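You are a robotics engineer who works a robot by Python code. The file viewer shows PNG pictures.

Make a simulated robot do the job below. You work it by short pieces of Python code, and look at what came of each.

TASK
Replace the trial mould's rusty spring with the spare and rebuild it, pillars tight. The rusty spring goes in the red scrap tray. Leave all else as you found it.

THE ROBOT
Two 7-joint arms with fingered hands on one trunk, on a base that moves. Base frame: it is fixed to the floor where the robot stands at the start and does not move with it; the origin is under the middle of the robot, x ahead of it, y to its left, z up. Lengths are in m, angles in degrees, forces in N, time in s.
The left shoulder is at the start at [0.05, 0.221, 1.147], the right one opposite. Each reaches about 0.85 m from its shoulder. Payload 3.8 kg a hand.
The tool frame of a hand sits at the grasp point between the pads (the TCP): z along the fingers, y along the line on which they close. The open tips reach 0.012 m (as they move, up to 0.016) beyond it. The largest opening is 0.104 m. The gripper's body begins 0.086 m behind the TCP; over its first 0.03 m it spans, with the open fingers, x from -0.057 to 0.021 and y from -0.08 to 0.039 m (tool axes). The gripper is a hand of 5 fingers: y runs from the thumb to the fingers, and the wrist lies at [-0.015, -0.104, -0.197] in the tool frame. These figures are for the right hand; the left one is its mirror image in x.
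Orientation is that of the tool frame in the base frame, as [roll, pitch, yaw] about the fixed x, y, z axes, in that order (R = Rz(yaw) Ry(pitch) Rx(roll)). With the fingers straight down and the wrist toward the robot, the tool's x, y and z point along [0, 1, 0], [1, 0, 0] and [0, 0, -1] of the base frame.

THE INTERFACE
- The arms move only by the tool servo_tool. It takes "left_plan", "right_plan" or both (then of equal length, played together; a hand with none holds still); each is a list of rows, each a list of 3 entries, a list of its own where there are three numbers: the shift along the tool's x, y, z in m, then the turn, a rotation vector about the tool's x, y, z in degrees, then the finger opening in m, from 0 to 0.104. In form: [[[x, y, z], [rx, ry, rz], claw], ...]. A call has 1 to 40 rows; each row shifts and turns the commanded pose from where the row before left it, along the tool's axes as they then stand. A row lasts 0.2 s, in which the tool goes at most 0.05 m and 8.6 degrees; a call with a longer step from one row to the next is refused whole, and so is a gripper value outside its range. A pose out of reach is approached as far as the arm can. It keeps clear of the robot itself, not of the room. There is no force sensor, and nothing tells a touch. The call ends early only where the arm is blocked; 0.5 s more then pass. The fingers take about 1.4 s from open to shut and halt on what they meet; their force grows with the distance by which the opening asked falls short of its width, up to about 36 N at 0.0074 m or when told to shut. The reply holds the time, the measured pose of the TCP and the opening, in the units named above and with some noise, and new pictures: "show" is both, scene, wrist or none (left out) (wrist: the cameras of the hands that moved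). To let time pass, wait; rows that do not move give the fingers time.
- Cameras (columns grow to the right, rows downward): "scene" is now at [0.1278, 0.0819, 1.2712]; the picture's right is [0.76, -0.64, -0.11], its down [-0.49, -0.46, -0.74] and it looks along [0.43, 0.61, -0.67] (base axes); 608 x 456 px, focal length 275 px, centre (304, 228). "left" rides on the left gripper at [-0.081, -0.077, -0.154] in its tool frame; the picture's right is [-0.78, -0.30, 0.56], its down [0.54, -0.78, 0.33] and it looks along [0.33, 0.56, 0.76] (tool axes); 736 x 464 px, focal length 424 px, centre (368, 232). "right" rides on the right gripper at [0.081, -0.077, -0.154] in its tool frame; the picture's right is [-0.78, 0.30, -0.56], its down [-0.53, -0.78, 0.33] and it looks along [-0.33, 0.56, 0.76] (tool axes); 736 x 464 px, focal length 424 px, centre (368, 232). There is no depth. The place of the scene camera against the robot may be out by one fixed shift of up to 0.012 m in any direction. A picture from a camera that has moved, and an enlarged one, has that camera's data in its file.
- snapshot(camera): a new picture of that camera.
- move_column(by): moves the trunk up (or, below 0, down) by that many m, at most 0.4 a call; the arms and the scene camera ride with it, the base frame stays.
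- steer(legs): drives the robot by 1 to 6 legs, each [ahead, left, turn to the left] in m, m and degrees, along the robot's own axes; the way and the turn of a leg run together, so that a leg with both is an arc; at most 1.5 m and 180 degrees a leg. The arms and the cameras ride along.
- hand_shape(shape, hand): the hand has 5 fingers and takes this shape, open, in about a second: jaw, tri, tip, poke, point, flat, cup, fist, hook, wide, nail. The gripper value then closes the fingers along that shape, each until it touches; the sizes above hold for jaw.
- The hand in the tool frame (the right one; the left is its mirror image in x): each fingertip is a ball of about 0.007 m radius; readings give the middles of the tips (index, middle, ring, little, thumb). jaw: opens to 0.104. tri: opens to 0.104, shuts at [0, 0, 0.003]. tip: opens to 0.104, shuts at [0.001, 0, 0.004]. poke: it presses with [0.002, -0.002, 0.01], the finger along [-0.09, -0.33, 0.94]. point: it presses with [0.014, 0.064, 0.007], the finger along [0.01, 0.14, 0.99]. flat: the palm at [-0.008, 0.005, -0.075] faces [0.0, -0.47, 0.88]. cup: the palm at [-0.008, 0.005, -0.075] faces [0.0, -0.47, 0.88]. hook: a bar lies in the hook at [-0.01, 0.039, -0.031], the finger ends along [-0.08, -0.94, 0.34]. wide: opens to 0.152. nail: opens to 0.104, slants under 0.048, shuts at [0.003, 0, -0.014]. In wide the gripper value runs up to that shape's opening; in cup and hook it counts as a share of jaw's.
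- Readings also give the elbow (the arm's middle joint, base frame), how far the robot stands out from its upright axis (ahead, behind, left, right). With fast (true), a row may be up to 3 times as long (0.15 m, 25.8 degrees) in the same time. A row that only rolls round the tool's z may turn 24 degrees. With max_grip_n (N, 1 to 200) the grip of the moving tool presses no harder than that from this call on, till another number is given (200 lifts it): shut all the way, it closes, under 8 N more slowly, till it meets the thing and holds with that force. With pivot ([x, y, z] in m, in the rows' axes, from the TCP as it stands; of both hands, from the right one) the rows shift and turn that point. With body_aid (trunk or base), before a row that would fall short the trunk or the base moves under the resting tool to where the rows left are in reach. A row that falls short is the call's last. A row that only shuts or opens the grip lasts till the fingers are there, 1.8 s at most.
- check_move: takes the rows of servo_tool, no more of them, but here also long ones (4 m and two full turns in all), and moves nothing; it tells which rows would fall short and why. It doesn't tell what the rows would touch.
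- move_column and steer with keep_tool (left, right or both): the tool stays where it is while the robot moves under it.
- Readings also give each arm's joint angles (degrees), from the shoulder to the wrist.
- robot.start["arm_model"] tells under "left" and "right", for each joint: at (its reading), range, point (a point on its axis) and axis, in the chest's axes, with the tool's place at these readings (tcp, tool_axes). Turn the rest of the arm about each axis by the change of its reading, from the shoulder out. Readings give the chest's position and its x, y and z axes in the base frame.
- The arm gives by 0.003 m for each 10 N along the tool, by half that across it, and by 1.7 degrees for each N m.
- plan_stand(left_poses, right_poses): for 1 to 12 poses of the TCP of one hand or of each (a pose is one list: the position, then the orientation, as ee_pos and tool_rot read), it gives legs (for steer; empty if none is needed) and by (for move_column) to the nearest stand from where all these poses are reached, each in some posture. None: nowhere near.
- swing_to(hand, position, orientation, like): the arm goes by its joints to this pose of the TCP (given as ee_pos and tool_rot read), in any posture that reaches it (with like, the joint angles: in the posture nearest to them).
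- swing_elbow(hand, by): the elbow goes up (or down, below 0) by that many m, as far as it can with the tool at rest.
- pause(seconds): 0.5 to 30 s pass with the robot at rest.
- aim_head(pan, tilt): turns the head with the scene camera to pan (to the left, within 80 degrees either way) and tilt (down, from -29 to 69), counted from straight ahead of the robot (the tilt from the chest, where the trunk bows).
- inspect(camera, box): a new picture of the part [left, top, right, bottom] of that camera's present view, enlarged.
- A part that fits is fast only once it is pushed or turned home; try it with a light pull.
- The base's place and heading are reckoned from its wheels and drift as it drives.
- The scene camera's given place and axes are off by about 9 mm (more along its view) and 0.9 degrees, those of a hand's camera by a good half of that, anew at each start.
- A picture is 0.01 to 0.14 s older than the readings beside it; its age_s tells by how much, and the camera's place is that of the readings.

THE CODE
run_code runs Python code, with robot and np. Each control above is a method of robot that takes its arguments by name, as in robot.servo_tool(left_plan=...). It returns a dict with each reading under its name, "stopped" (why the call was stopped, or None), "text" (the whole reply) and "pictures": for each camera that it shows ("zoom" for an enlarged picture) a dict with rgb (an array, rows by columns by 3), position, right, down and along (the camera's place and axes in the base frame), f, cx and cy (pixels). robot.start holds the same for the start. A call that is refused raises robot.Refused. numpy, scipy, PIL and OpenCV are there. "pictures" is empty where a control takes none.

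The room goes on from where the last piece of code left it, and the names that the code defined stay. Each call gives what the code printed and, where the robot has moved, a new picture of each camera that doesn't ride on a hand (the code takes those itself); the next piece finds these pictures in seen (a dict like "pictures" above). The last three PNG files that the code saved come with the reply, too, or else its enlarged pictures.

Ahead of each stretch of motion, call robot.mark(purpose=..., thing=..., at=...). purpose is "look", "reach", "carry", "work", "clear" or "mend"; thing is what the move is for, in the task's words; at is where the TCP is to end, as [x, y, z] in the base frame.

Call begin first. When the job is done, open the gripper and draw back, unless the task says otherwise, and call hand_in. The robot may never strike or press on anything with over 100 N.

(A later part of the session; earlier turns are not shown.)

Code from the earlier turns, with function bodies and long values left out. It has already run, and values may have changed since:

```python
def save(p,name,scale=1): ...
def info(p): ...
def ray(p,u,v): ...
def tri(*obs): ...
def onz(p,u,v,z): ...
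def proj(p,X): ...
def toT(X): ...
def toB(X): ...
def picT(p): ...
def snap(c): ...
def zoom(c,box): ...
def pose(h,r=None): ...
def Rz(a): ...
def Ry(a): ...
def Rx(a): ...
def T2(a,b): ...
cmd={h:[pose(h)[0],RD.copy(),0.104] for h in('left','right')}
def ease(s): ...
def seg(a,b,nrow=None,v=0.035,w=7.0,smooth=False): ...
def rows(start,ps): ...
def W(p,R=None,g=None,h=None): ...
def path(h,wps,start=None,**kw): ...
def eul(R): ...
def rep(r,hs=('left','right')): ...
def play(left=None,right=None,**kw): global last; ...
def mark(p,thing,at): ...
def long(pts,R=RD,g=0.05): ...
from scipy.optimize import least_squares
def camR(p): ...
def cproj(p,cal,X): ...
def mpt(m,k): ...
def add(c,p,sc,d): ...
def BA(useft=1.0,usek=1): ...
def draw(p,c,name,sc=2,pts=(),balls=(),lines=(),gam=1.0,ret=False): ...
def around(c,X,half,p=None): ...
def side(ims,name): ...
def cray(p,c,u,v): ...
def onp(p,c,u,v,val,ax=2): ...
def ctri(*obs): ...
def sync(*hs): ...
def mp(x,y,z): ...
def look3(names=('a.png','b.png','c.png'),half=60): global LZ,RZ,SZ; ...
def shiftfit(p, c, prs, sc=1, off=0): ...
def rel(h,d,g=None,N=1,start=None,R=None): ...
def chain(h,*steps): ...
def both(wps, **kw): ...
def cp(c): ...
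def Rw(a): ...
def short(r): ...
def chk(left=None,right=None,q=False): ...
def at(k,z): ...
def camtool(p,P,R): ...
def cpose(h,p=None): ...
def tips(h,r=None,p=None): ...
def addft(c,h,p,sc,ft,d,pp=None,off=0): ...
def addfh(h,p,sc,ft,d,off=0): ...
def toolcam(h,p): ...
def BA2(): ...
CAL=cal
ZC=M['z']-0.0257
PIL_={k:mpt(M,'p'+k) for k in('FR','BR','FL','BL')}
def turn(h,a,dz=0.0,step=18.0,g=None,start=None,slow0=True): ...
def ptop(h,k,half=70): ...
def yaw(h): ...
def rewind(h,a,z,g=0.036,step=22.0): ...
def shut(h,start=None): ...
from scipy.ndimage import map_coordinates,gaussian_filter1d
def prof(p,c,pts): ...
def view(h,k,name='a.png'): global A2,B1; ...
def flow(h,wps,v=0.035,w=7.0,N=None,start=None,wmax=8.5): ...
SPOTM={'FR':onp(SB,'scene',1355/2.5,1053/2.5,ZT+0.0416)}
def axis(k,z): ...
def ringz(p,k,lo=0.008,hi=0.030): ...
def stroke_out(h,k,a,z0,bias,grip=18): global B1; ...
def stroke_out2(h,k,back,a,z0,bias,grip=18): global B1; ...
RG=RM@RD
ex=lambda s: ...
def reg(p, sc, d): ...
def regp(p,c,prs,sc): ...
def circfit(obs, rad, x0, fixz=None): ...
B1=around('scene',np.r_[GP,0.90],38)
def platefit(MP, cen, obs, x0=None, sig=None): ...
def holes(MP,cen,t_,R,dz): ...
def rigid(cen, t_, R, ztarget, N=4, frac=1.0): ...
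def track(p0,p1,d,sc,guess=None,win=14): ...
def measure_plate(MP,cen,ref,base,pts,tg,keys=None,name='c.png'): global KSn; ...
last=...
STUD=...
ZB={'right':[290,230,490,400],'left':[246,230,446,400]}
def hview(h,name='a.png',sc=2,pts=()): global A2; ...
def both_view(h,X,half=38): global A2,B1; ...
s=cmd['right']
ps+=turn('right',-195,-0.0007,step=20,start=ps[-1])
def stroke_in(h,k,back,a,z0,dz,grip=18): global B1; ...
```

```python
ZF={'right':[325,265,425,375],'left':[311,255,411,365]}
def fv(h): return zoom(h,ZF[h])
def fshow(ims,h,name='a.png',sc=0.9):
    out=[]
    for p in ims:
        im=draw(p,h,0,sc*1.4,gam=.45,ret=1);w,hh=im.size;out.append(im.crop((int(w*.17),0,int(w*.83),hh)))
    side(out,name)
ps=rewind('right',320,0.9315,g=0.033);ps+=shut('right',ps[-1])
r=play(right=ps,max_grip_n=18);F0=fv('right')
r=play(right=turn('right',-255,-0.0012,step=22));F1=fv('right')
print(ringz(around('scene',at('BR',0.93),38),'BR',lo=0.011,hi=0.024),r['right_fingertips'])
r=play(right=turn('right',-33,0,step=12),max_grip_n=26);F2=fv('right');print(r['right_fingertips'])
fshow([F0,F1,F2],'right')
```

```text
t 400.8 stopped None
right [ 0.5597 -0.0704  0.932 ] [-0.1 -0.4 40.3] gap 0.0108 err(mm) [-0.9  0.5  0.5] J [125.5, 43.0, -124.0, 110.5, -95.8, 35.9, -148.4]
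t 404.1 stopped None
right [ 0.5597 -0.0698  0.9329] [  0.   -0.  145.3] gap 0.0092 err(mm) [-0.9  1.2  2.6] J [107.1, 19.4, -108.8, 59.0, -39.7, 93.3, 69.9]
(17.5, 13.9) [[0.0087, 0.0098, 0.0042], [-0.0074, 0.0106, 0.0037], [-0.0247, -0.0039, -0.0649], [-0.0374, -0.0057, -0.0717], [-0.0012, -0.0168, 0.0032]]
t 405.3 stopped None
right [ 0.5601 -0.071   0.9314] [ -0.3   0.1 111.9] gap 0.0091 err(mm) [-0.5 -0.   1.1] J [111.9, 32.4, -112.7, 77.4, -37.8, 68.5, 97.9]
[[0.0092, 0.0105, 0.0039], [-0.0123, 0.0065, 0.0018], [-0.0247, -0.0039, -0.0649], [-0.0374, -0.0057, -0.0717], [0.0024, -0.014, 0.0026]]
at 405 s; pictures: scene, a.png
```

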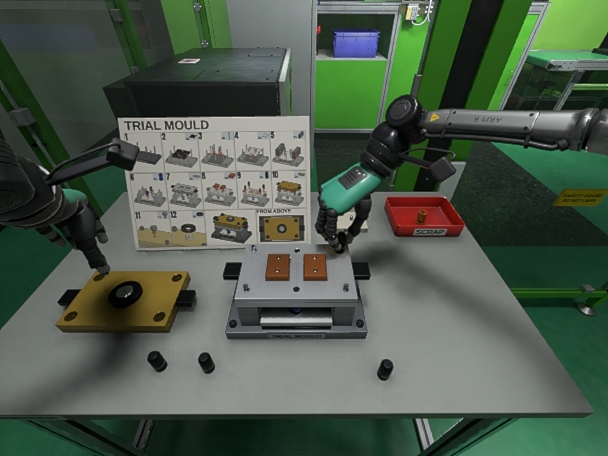

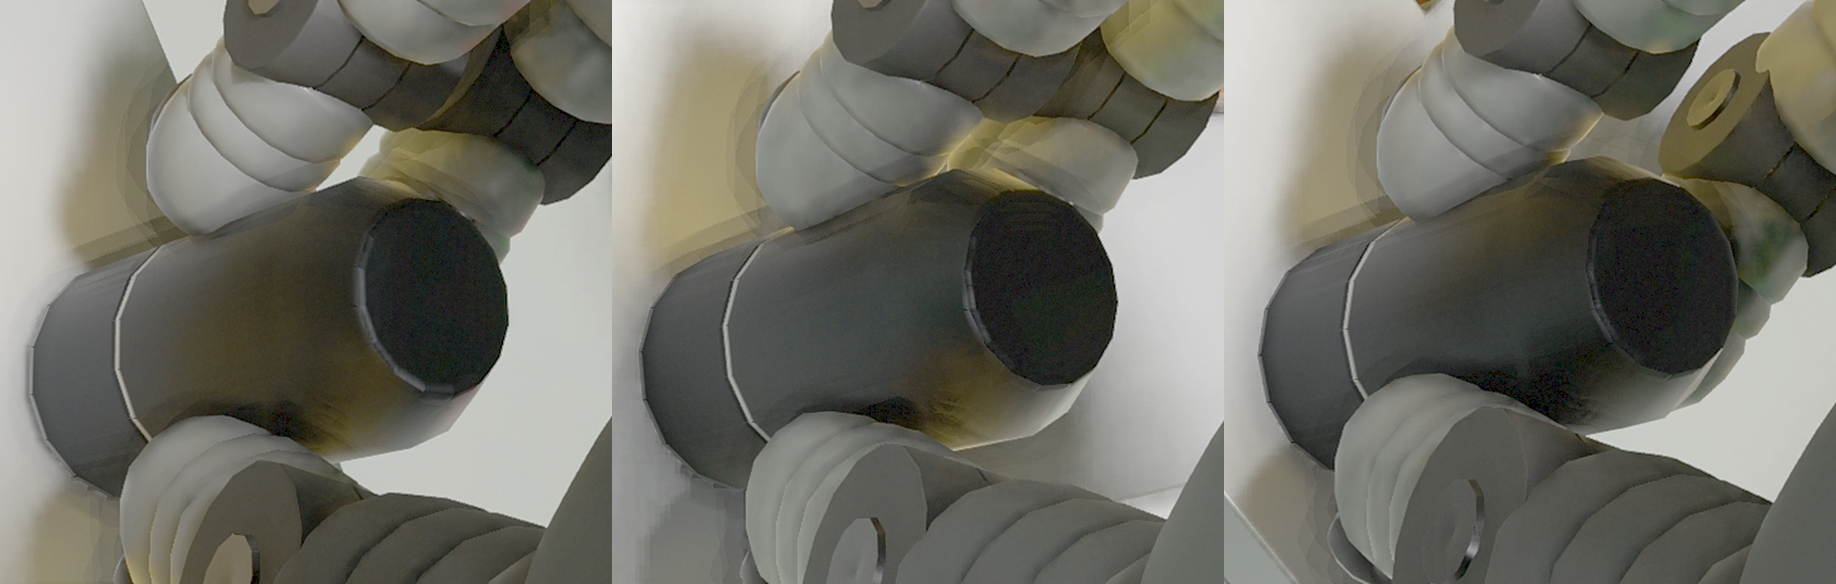

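```python
def ringpts(p,h,k,zr=None):
    # bright ring in the hand picture -> points on its plane
    g=np.asarray(p['rgb']).astype(float).mean(2);P=STUD[k];o=cray(p,h,0,0)[0];a0=np.arctan2(*(o-P)[1::-1])
    zr=zr or ZC+0.0138
    ths=a0+np.radians(np.arange(-62,62,1.0));rs=np.arange(0.004,0.0155,0.00004)
    X=np.stack([P[0]+np.outer(np.cos(ths),rs),P[1]+np.outer(np.sin(ths),rs),np.full((len(ths),len(rs)),zr)],-1)
    uv=cproj(p,CAL[h],X);I=map_coordinates(g,[uv[...,1]-.5,uv[...,0]-.5],order=1)
    D=gaussian_filter1d(I,3,axis=1)-0.5*(np.roll(gaussian_filter1d(I,3,axis=1),11,1)+np.roll(gaussian_filter1d(I,3,axis=1),-11,1))
    D=np.minimum(D,2*(gaussian_filter1d(I,3,axis=1)-np.maximum(np.roll(gaussian_filter1d(I,3,axis=1),11,1),np.roll(gaussian_filter1d(I,3,axis=1),-11,1))))
    D[:,:14]=0;D[:,-14:]=0
    j=D.argmax(1);w=D.max(1);pts=X[np.arange(len(ths)),j][:,:2];return pts,w
def facet(p,h,k,Ns=(16,),zr=None,plot=None):
    pts,w=ringpts(p,h,k,zr);m=w>0.3*np.percentile(w,75);pts=pts[m];out=[]
    c0=least_squares(lambda x:(np.linalg.norm(pts-x,axis=1)-0.0097)*1000,STUD[k][:2],loss='cauchy',f_scale=0.15,x_scale=0.001).x
    pts=pts[np.abs(np.linalg.norm(pts-c0,axis=1)-0.0097)<0.0005]
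    for N in Ns:
        best=None
        for ph in np.arange(0,1,0.25)*2*np.pi/N:
            def f(x):
                d=pts-x[:2];th=np.arctan2(d[:,1],d[:,0]);u=np.mod(th-x[3],2*np.pi/N)-np.pi/N
                return (np.linalg.norm(d,axis=1)-x[2]*np.cos(np.pi/N)/np.cos(u))*1000
            s=least_squares(f,[*c0,0.0098,ph],loss='soft_l1',f_scale=0.04,x_scale=[.001,.001,.001,.1])
            if best is None or s.cost<best.cost:best=s
        out.append((N,round(float(np.degrees(best.x[3])%(360/N)),1),round(float(np.std(best.fun)),3),len(pts)))
    return out
for F in(F0,F1,F2):print(facet(F,'right','BR',Ns=(12,13,14,15,16,18,20)))
```

```text
[(12, 16.2, 0.104, 87), (13, 26.3, 0.075, 87), (14, 10.4, 0.048, 87), (15, 20.0, 0.022, 87), (16, 6.0, 0.013, 87), (18, 3.0, 0.046, 87), (20, 3.1, 0.067, 87)]
[(12, 5.5, 0.105, 97), (13, 1.9, 0.078, 97), (14, 20.8, 0.05, 97), (15, 13.2, 0.022, 97), (16, 6.3, 0.017, 97), (18, 15.3, 0.054, 97), (20, 12.6, 0.062, 97)]
[(12, 13.6, 0.092, 80), (13, 5.9, 0.065, 80), (14, 21.6, 0.043, 80), (15, 11.1, 0.022, 80), (16, 1.9, 0.013, 80), (18, 6.5, 0.042, 80), (20, 10.6, 0.06, 80)]
at 405 s; pictures: none, as the robot has not moved
```

```python
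r=play(right=turn('right',-14,0,step=7));F3=fv('right');print(r['right_fingertips']);print(facet(F3,'right','BR'))
print(ringz(around('scene',at('BR',0.93),38),'BR',lo=0.011,hi=0.016))
fshow([F1,F2,F3],'right')
```

```text
t 406.4 stopped None
right [ 0.5638 -0.0708  0.9317] [-0.8 -0.5 97.9] gap 0.0082 err(mm) [3.2 0.2 1.4] J [114.8, 36.7, -115.3, 84.9, -39.8, 57.3, 110.9]
[[0.0115, 0.0116, 0.0047], [-0.0097, 0.0062, 0.0029], [-0.0248, -0.0038, -0.0657], [-0.0374, -0.0057, -0.0717], [0.0008, -0.0133, 0.0022]]
[(16, 3.2, 0.017, 96)]
(14.0, 27.8)
at 406 s; pictures: scene, a.png
```

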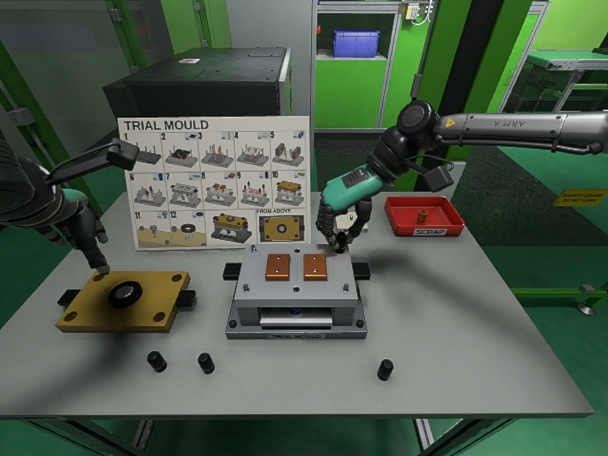

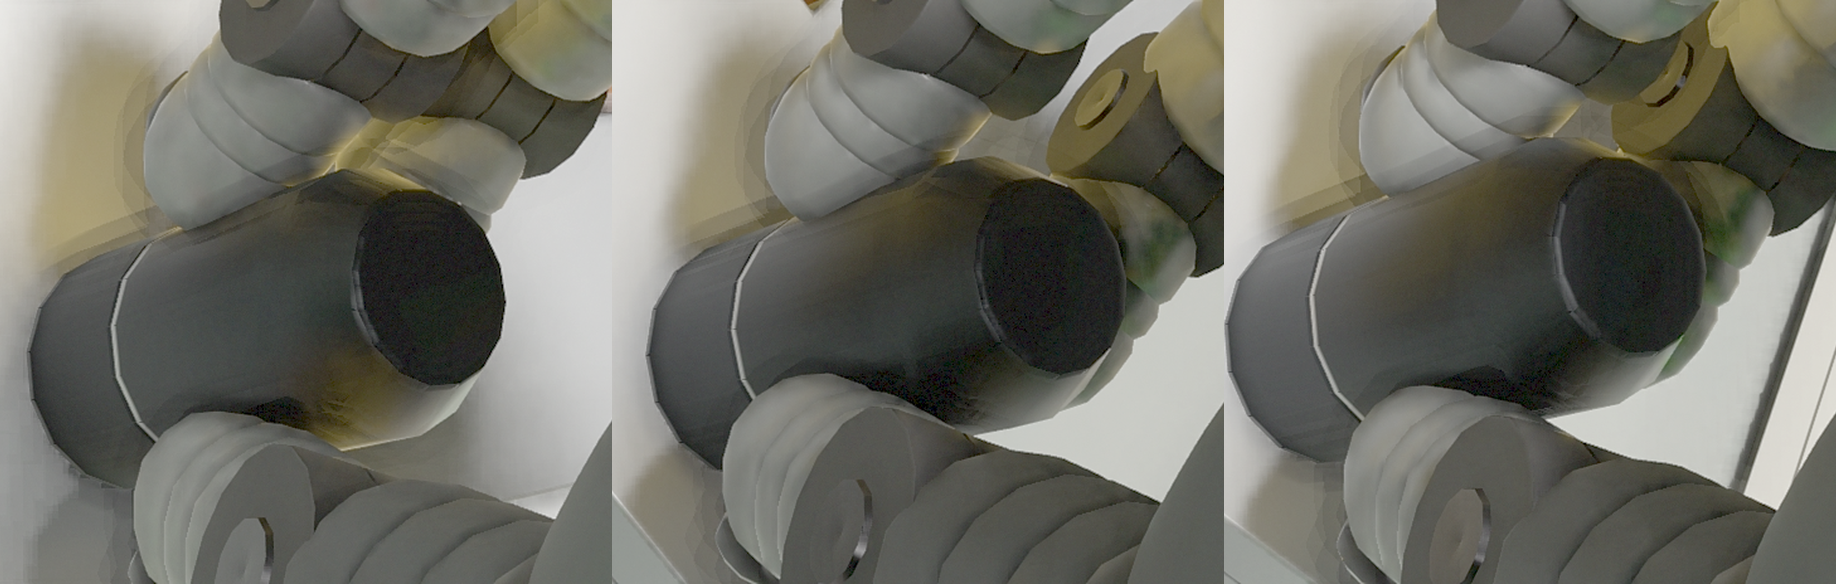

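```python
ps=rewind('right',30,0.9315,g=0.03);ps+=shut('right',ps[-1])
r=play(right=ps,max_grip_n=200);F4=fv('right');print(r['right_fingertips'],facet(F4,'right','BR'))
r=play(right=turn('right',-16,0,step=8));F5=fv('right');print(r['right_fingertips'],facet(F5,'right','BR'))
r=play(right=turn('right',-14,0,step=8));F6=fv('right');print(r['right_fingertips'],facet(F6,'right','BR'))
fshow([F4,F5,F6],'right')
```

```text
t 408.9 stopped None
right [ 0.561  -0.0712  0.9316] [ -0.4  -0.2 128. ] gap 0.0128 err(mm) [ 0.4 -0.3  0.1] J [108.7, 26.4, -109.6, 68.1, -37.9, 81.0, 84.3]
[[0.0095, 0.0123, 0.0041], [-0.0093, 0.0104, 0.0047], [-0.0252, -0.0065, -0.0564], [-0.0358, -0.0074, -0.0616], [0.0001, -0.0159, 0.0036]] [(16, 4.7, 0.015, 97)]
t 410.0 stopped None
right [ 0.5594 -0.0708  0.9326] [ -0.2  -0.5 112.2] gap 0.0073 err(mm) [-1.2  0.2  1.1] J [110.8, 32.6, -111.1, 77.0, -38.4, 69.3, 98.0]
[[0.0093, 0.0097, 0.0046], [-0.0094, 0.011, 0.0039], [-0.0246, -0.0057, -0.0652], [-0.0372, -0.0065, -0.0696], [-0.0053, -0.0139, 0.0015]] [(16, 8.2, 0.017, 119)]
t 411.1 stopped None
right [ 0.5654 -0.0731  0.9319] [-0.2 -0.2 98.1] gap 0.005 err(mm) [ 4.8 -2.2  0.4] J [115.5, 36.2, -116.1, 84.1, -38.7, 57.9, 110.4]
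[[0.0114, 0.0141, 0.0051], [-0.0089, -0.0003, 0.0001], [-0.025, -0.0053, -0.0655], [-0.0366, -0.005, -0.071], [0.0061, -0.0123, 0.0027]] [(16, 3.9, 0.016, 61)]
at 411 s; pictures: scene, a.png
```

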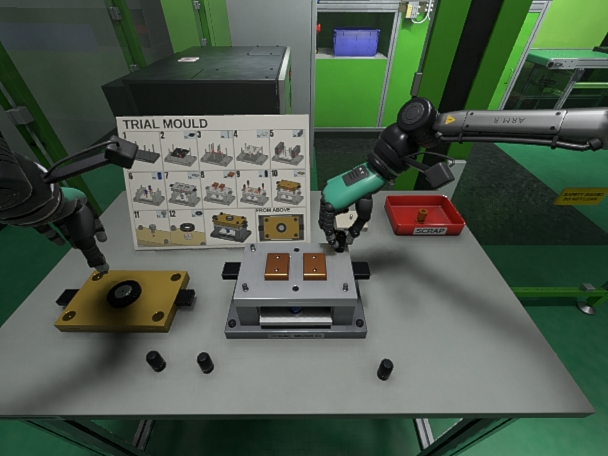

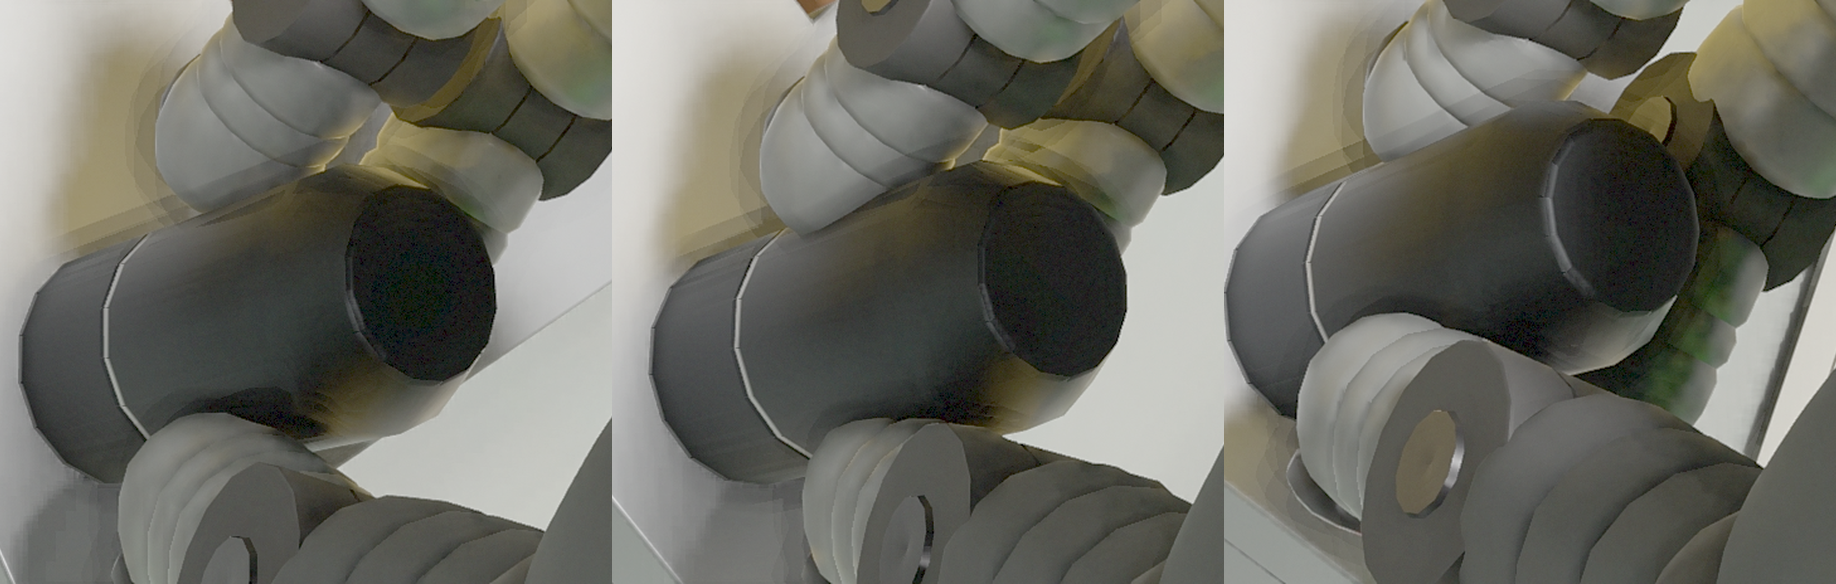

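```python
mark('clear','back right pillar',cmd['right'][0]+[0,0,0.05])
r=play(right=chain('right',((0,0,0),0.02,1),((0,0,0),0.036,1)));F7=fv('right');print(r['right_fingertips'],facet(F7,'right','BR'))
for i in range(3):print(facet(fv('right'),'right','BR'))
print(ringz(around('scene',at('BR',0.93),38),'BR',lo=0.011,hi=0.016))
fshow([F6,F7],'right')
```

```text
t 412.9 stopped None
right [ 0.5592 -0.0705  0.9325] [-0.3 -0.2 98.2] gap 0.0359 err(mm) [-1.3  0.5  1. ] J [115.8, 36.4, -116.2, 85.2, -38.9, 57.5, 110.8]
[[0.0089, 0.0247, 0.0032], [-0.0081, 0.0254, 0.0039], [-0.0248, -0.0073, -0.0551], [-0.0352, -0.0083, -0.0618], [0.0005, -0.026, 0.0033]] [(16, 21.7, 0.016, 123)]
[(16, 21.6, 0.016, 123)]
[(16, 21.7, 0.016, 124)]
[(16, 21.7, 0.016, 123)]
(14.0, 30.0)
at 413 s; pictures: scene, a.png
```

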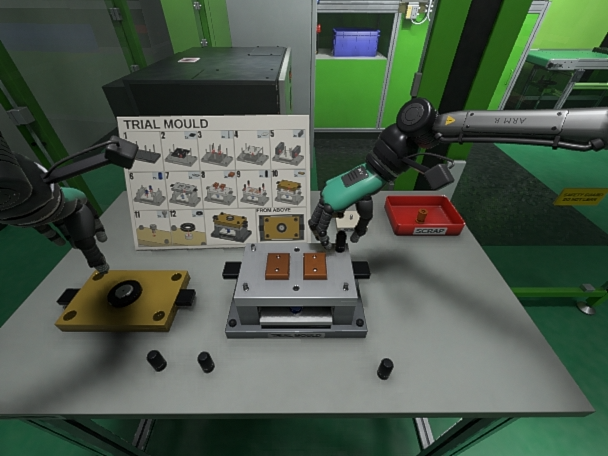

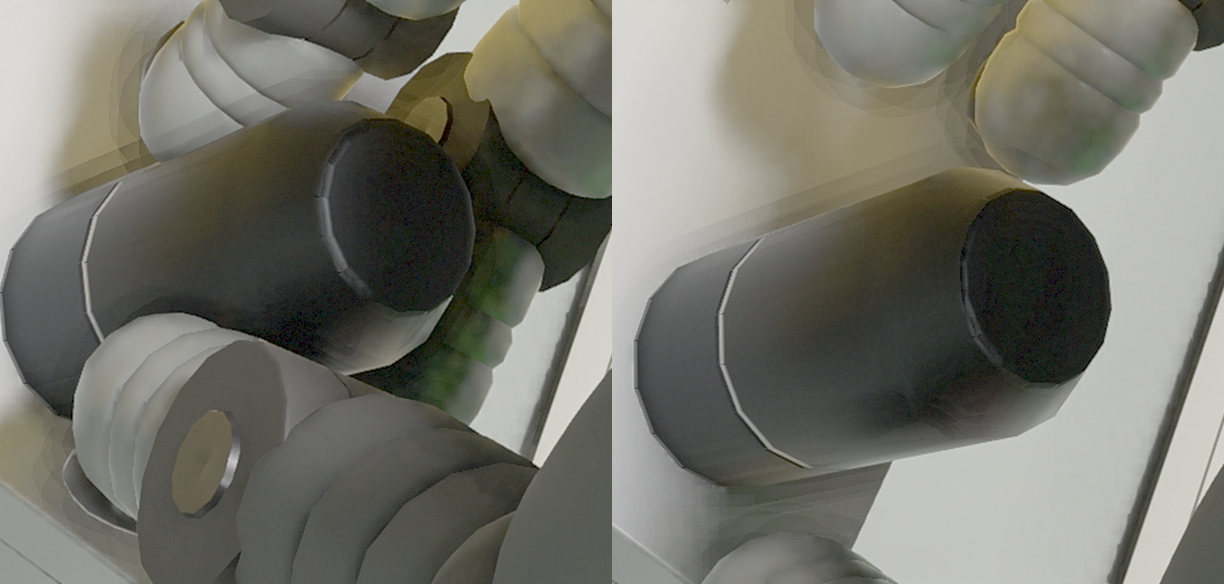

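```python
S=snap('scene');draw(S,'scene','s.png',2,gam=.8,pts=[SPOTM[k] for k in ['FR','FL','BL']])
view('right','BR','a.png')
F=fv('right');print(facet(F,'right','BR'));fshow([F],'right','b.png')
print(SPOTM,STUD,PIL_,ZB,ZF)
print(last['text'])
```

```text
ring (14.0, 30.0) [[0.0089, 0.0247, 0.0032], [-0.0081, 0.0254, 0.0039], [-0.0248, -0.0073, -0.0551], [-0.0352, -0.0083, -0.0618], [0.0005, -0.026, 0.0033]]
[(16, 21.6, 0.015, 123)]
{'FR': array([ 0.3807, -0.1329,  0.8433]), 'BL': array([0.3944, 0.2347, 0.8433]), 'FL': array([0.3916, 0.1543, 0.8433]), 'BR': array([ 0.3905, -0.2148,  0.8433])} {'FL': array([0.4706, 0.0904, 0.9199]), 'FR': array([ 0.4708, -0.0714,  0.9199]), 'BL': array([0.56  , 0.0905, 0.9199]), 'BR': array([ 0.5606, -0.0712,  0.9199])} {'FR': array([ 0.471 , -0.0715,  0.9495]), 'BR': array([ 0.5606, -0.0713,  0.9495]), 'FL': array([0.4707, 0.0903, 0.9495]), 'BL': array([0.5603, 0.0905, 0.9495])} {'right': [290, 230, 490, 400], 'left': [246, 230, 446, 400]} {'right': [325, 265, 425, 375], 'left': [311, 255, 411, 365]}
time_s: 412.9
left_ee_pos: [0.3085, 0.7301, 0.9714]
left_tool_rot: [-179.9, 0.0, 149.3]
left_finger_gap: 0.0583
left_shape: jaw
left_fingertips: [[-0.0062, 0.0356, 0.0042], [0.0113, 0.0374, 0.0038], [0.0273, 0.0366, 0.0012], [0.0432, 0.0389, -0.013], [-0.0002, -0.0371, 0.0028]]
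left_joint angles: [90.8, 79.6, -76.1, 132.2, 56.3, -93.0, 84.7]
left_elbow: [-0.0603, 0.7761, 1.1372]
right_ee_pos: [0.5288, 0.412, 0.9325]
right_tool_rot: [179.8, 0.3, -147.3]
right_finger_gap: 0.0359
right_shape: tri
right_fingertips: [[0.0089, 0.0247, 0.0032], [-0.0081, 0.0254, 0.0039], [-0.0248, -0.0073, -0.0551], [-0.0352, -0.0083, -0.0618], [0.0005, -0.026, 0.0033]]
right_joint angles: [115.8, 36.4, -116.2, 85.2, -38.9, 57.5, 110.8]
right_elbow: [0.4543, 0.0446, 1.2019]
right joints allow a turn about the tool's z of: [40.0, -310.0]
trunk travel left (down, up): [-0.22, 0.236]
robot x, y, heading: [0.0266, 0.2649, 24.7]
stands out: [0.6, 0.384, 0.571, 0.451]
chest position: [0.0391, 0.2678, 1.1459]
chest axes: [[0.8991, 0.4117, -0.1487], [-0.4163, 0.9092, -0.0001], [0.1351, 0.0619, 0.9889]]
head pan, tilt: [-0.1, 32.1]
at 413 s; pictures: s.png, a.png, b.png
```

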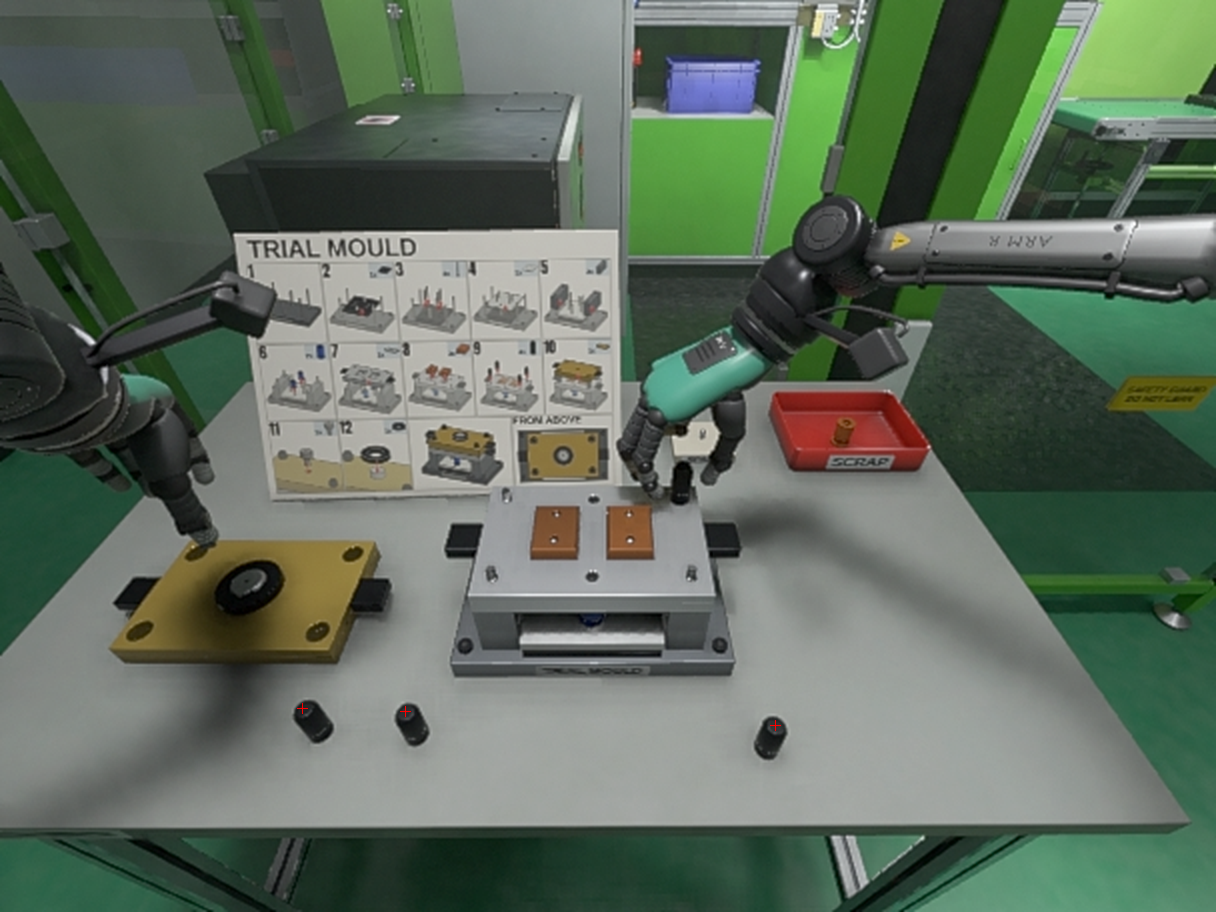

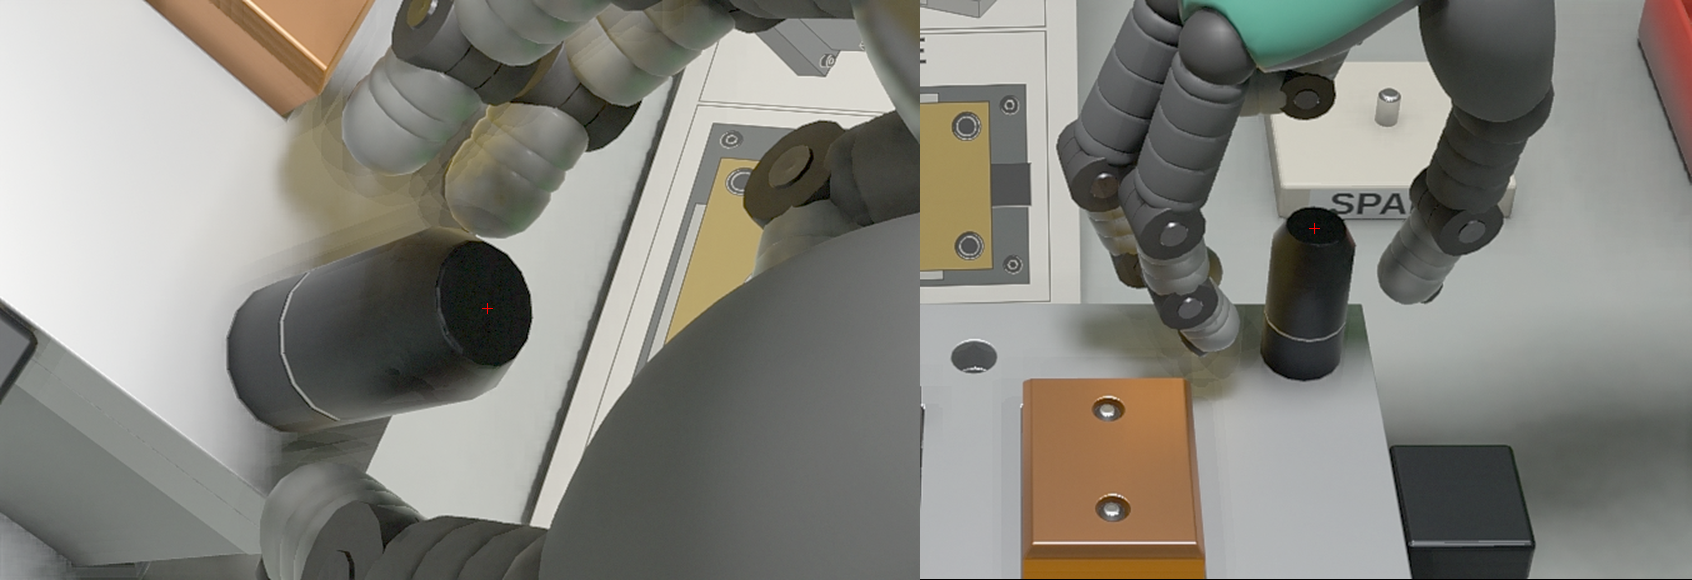

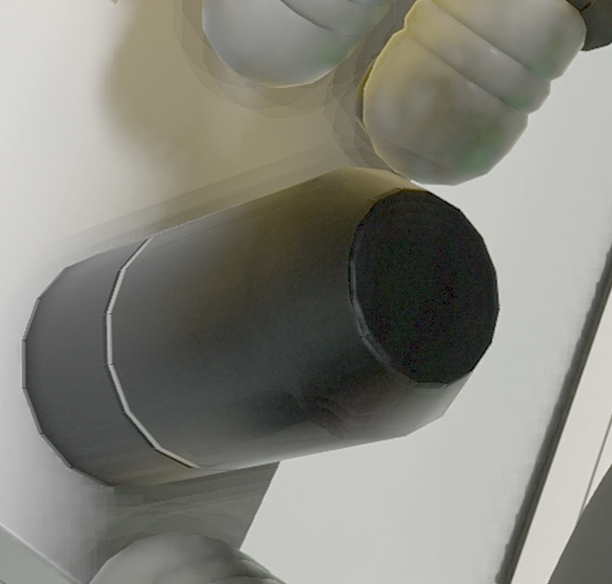

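```python
h='right';k='BR'
mark('work','back right pillar',axis(k,0.9315))
ps=shut(h);ps+=turn(h,-15,0,step=8,start=ps[-1])
r=play(right=ps,max_grip_n=20)
F1=fv(h);print(facet(F1,h,k),r['right_fingertips'],r['right joints allow a turn about the tool\'s z of'] if 'right joints allow a turn about the tool\'s z of' in r else '')
fshow([F,F1],h,'b.png')
```

```text
t 415.1 stopped None
right [ 0.5607 -0.0716  0.9323] [-0.1 -0.2 83.1] gap 0.0109 err(mm) [ 0.1 -0.6  0.8] J [120.8, 39.4, -121.4, 92.9, -42.9, 45.9, 127.2]
[(16, 11.7, 0.017, 99)] [[0.0105, 0.0113, 0.0039], [-0.0077, 0.0119, 0.0034], [-0.0242, -0.0069, -0.0622], [-0.0358, -0.008, -0.0684], [0.0006, -0.014, 0.0016]] [30.0, -320.0]
at 415 s; pictures: scene, b.png
```

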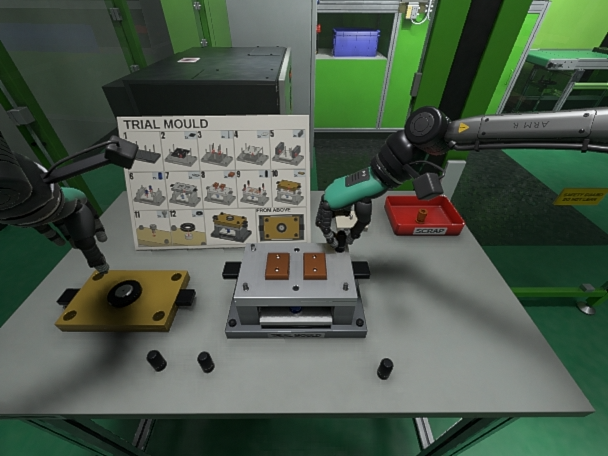

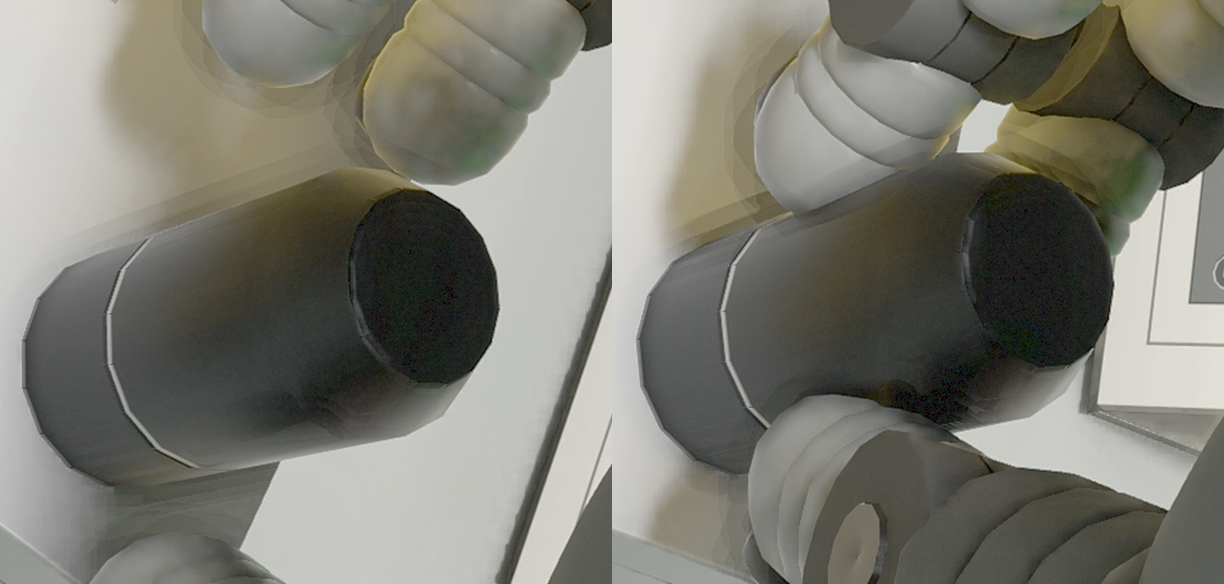

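```python
r=play(right=turn(h,-12,0,step=8))
F2=fv(h);print(facet(F2,h,k),r['right_fingertips'],r['right joints allow a turn about the tool\'s z of'])
fshow([F1,F2],h,'b.png')
```

```text
t 416.0 stopped None
right [ 0.5604 -0.0713  0.9322] [ 0.1 -0.4 71.2] gap 0.0112 err(mm) [-0.2 -0.4  0.7] J [126.5, 39.8, -127.7, 98.9, -47.4, 36.4, 142.5]
[(16, 22.4, 0.016, 97)] [[0.0089, 0.0111, 0.0043], [-0.0077, 0.0119, 0.0034], [-0.0252, -0.0047, -0.0652], [-0.0369, -0.006, -0.0715], [-0.0011, -0.015, 0.0027]] [20.0, -340.0]
at 416 s; pictures: scene, b.png
```

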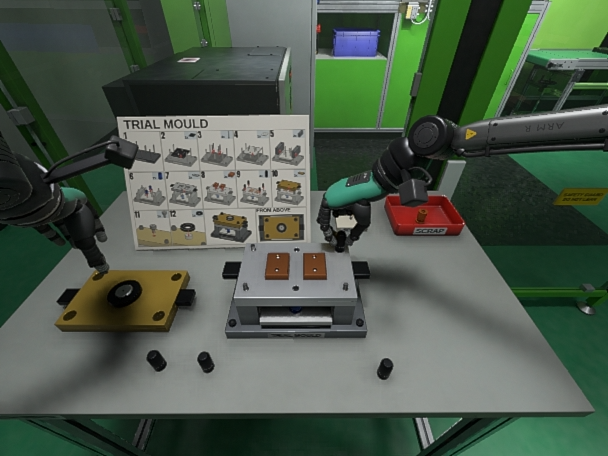

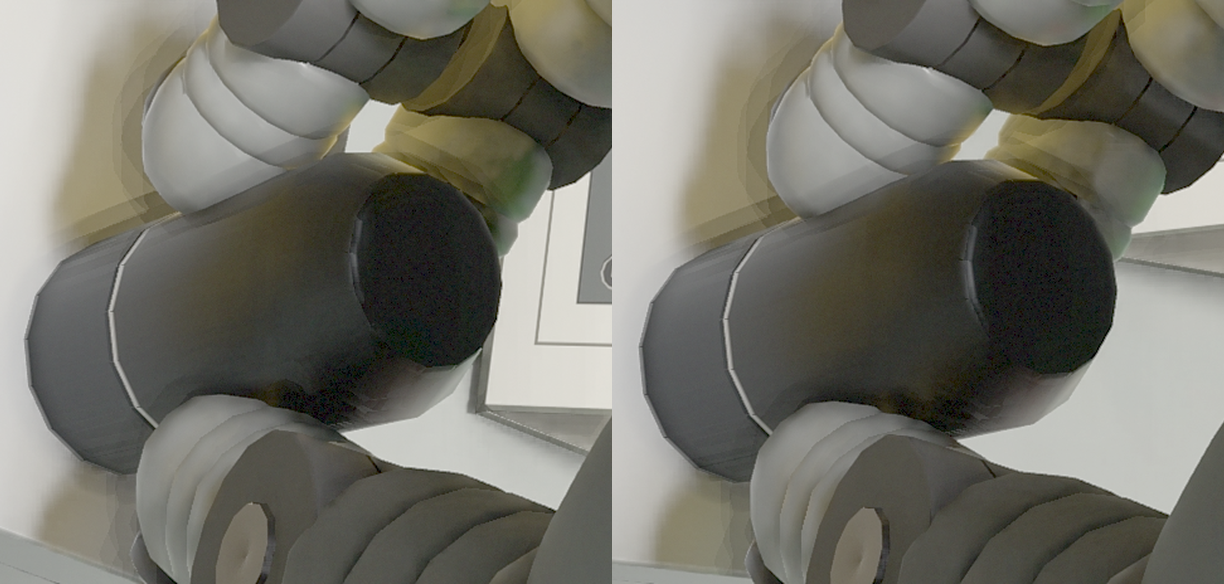

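```python
r=play(right=turn(h,-12,0,step=8))
F3=fv(h);print(facet(F3,h,k),r['right_fingertips'],r['right joints allow a turn about the tool\'s z of'])
fshow([F2,F3],h,'b.png')
B1=around('scene',at(k,0.93),38);print(ringz(B1,k,0.011,0.024))
```

```text
t 417.2 stopped None
right [ 0.5605 -0.0713  0.932 ] [-0.3 -0.3 59.4] gap 0.0113 err(mm) [-0.1 -0.3  0.5] J [134.9, 36.7, -137.0, 104.6, -52.6, 26.5, 160.9]
[(16, 12.1, 0.017, 96)] [[0.0089, 0.0111, 0.0043], [-0.0077, 0.0119, 0.0034], [-0.0252, -0.0047, -0.0652], [-0.0369, -0.006, -0.0715], [-0.0011, -0.015, 0.0027]] [0.0, -350.0]
(13.9, 36.0)
at 418 s; pictures: scene, b.png
```

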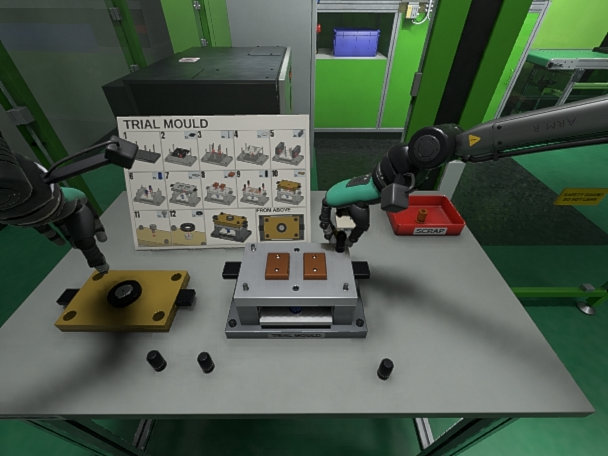

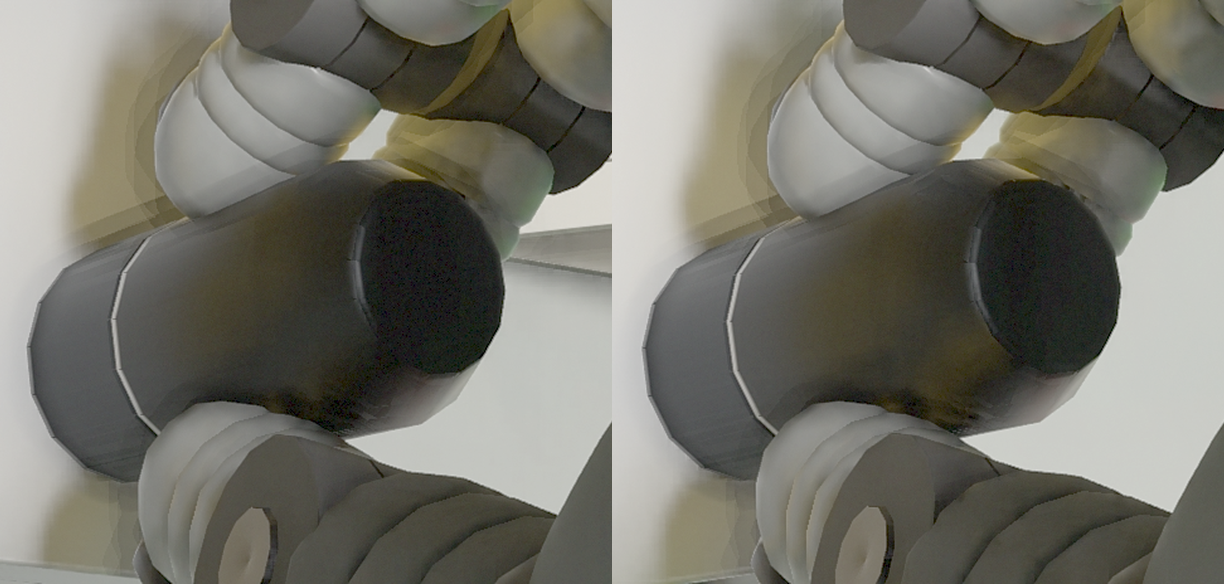

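```python
def yawT(h):
    R=cmd[h][1]@RG.T;return np.degrees(np.arctan2(R[1,0],R[0,0]))
ps=rewind(h,200,0.9315,g=0.033);ps+=shut(h,ps[-1]);ps+=turn(h,-34,0,step=14,start=ps[-1])
r=play(right=ps,max_grip_n=20)
F4=fv(h);print(facet(F4,h,k),r['right_fingertips'],r['right joints allow a turn about the tool\'s z of'],yawT(h))
fshow([F3,F4],h,'b.png')
B1=around('scene',at(k,0.93),38);print(ringz(B1,k,0.011,0.024))
```

```text
t 427.8 stopped None
right [ 0.5608 -0.0713  0.9325] [   0.2    0.  -135. ] gap 0.0118 err(mm) [ 0.3 -0.4  1. ] J [110.8, 2.0, -115.6, 54.4, -63.7, 114.6, 2.1]
[(16, 7.8, 0.018, 103)] [[0.0089, 0.0111, 0.0043], [-0.0087, 0.0121, 0.0044], [-0.0248, -0.0055, -0.0637], [-0.036, -0.0065, -0.0694], [-0.0012, -0.0149, 0.0028]] [170.0, -180.0] -135.00000000000006
(13.9, 5.6)
at 428 s; pictures: scene, b.png
```

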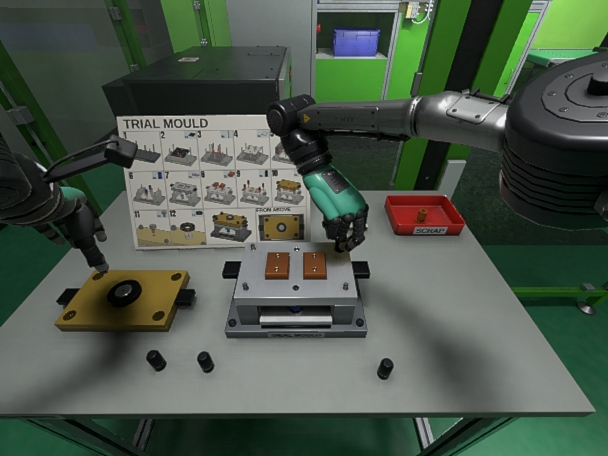

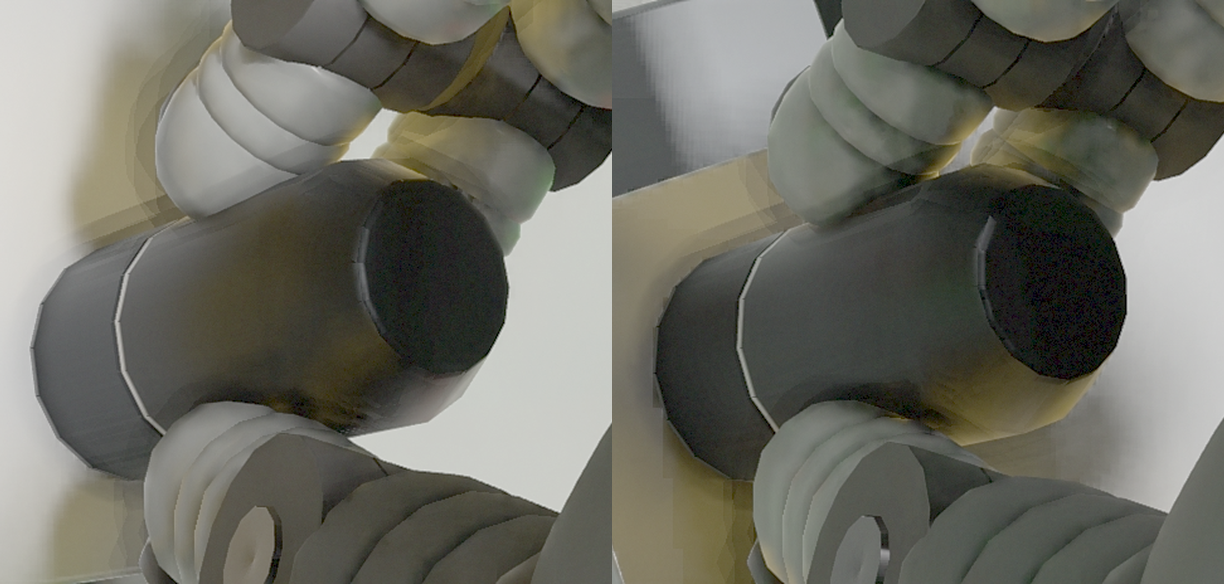

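```python
r=play(right=turn(h,-12,0,step=8))
F5=fv(h);print(facet(F5,h,k),r['right_fingertips'],yawT(h))
fshow([F4,F5],h,'b.png')
```

```text
t 428.9 stopped None
right [ 0.5608 -0.0712  0.9325] [   0.     0.1 -146.7] gap 0.0106 err(mm) [ 0.2 -0.2  1. ] J [109.1, 2.1, -114.5, 50.0, -59.5, 115.5, 10.9]
[(16, 20.5, 0.017, 91)] [[0.0088, 0.0112, 0.0022], [-0.0087, 0.0121, 0.0044], [-0.025, -0.0039, -0.0663], [-0.0371, -0.0062, -0.0705], [-0.0014, -0.014, 0.0028]] -147.00000000000003
at 429 s; pictures: scene, b.png
```

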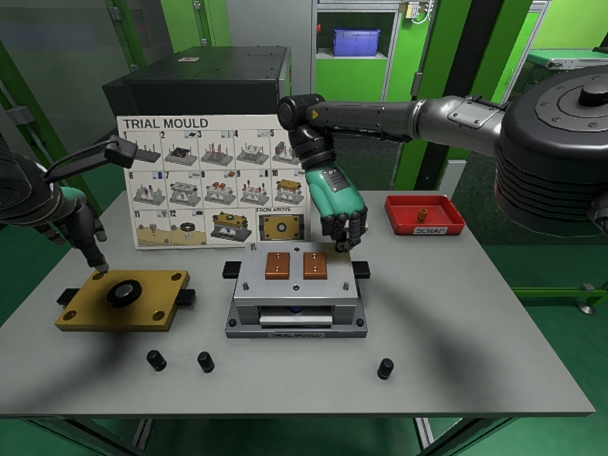

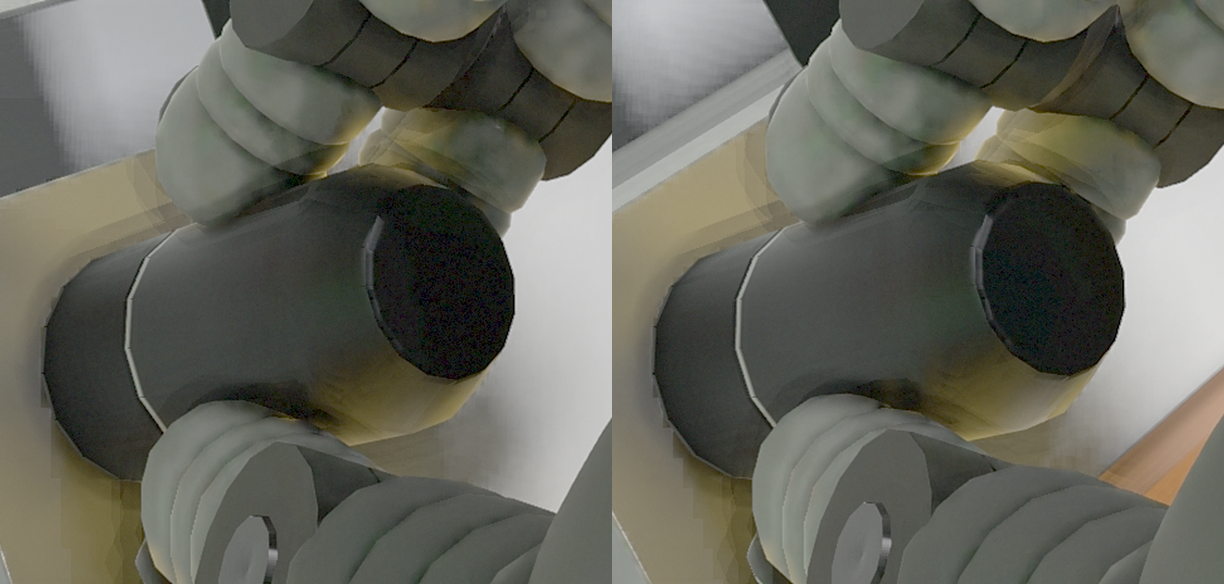

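```python
def step(h,k,a,dz=0,**kw):
    global Fp
    r=play(**{h:turn(h,-a,dz,step=14)},**kw)
    Fp=fv(h);B=around('scene',at(k,0.93),38);print('facet',facet(Fp,h,k),'ring',ringz(B,k,0.011,0.024),r[h+'_fingertips'][:2],r[h+'_fingertips'][4],round(yawT(h)));return Fp
F6=step(h,k,39)
fshow([F5,F6],h,'b.png')
```

```text
t 430.2 stopped None
right [ 0.5605 -0.0728  0.932 ] [ -0.1   0.  174.4] gap 0.0103 err(mm) [-0.1 -1.8  0.5] J [106.4, 8.9, -110.0, 48.0, -46.3, 108.8, 44.5]
facet [(16, 20.1, 0.016, 101)] ring (15.3, 5.6) [[0.0093, 0.01, 0.0028], [-0.0087, 0.0121, 0.0044]] [-0.0037, -0.0138, 0.002] 174
at 430 s; pictures: scene, b.png
```

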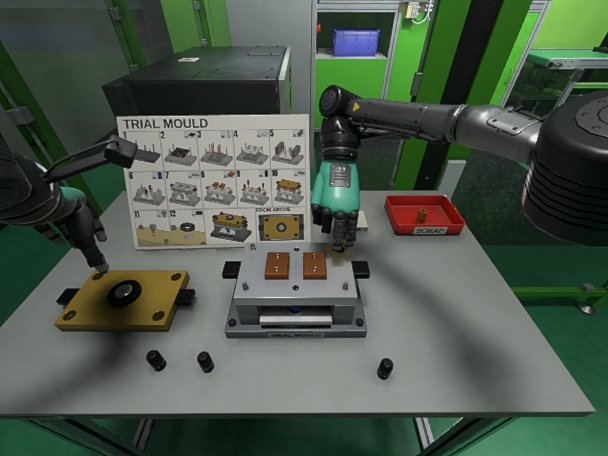

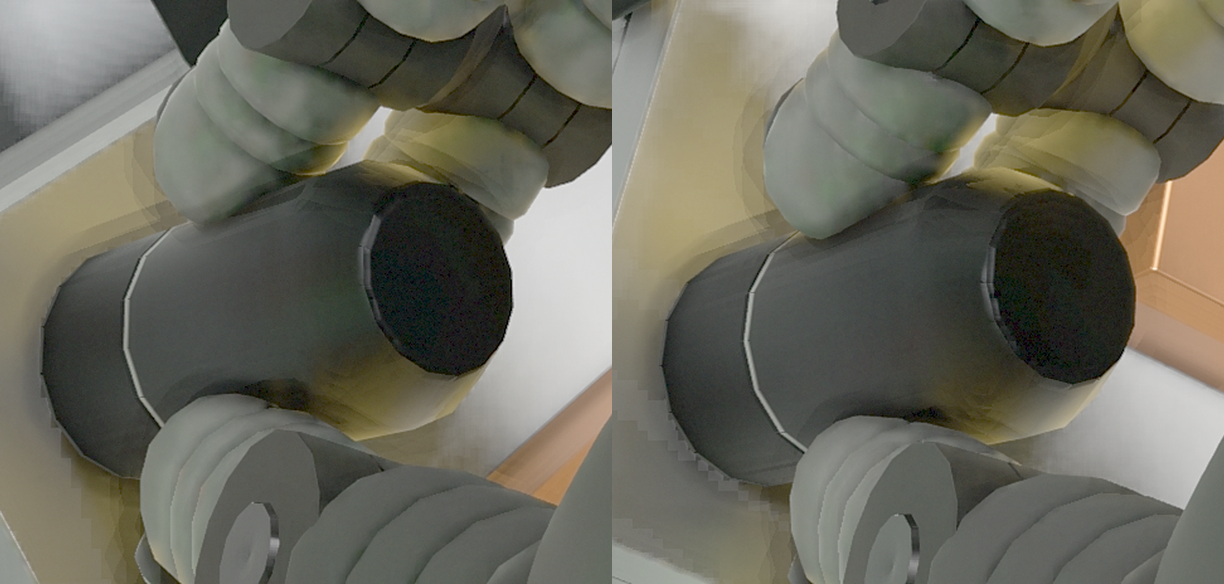

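```python
F7=step(h,k,14)
fshow([F6,F7],h,'b.png')
```

```text
t 431.1 stopped None
right [ 0.5604 -0.0718  0.9325] [  0.1  -0.1 160.3] gap 0.0097 err(mm) [-0.2 -0.8  1. ] J [105.6, 12.9, -109.4, 51.1, -42.7, 102.4, 56.4]
facet [(16, 13.1, 0.015, 116)] ring (13.5, 16.1) [[0.0093, 0.01, 0.0028], [-0.0087, 0.0121, 0.0044]] [-0.0037, -0.0138, 0.002] 160
at 431 s; pictures: scene, b.png
```

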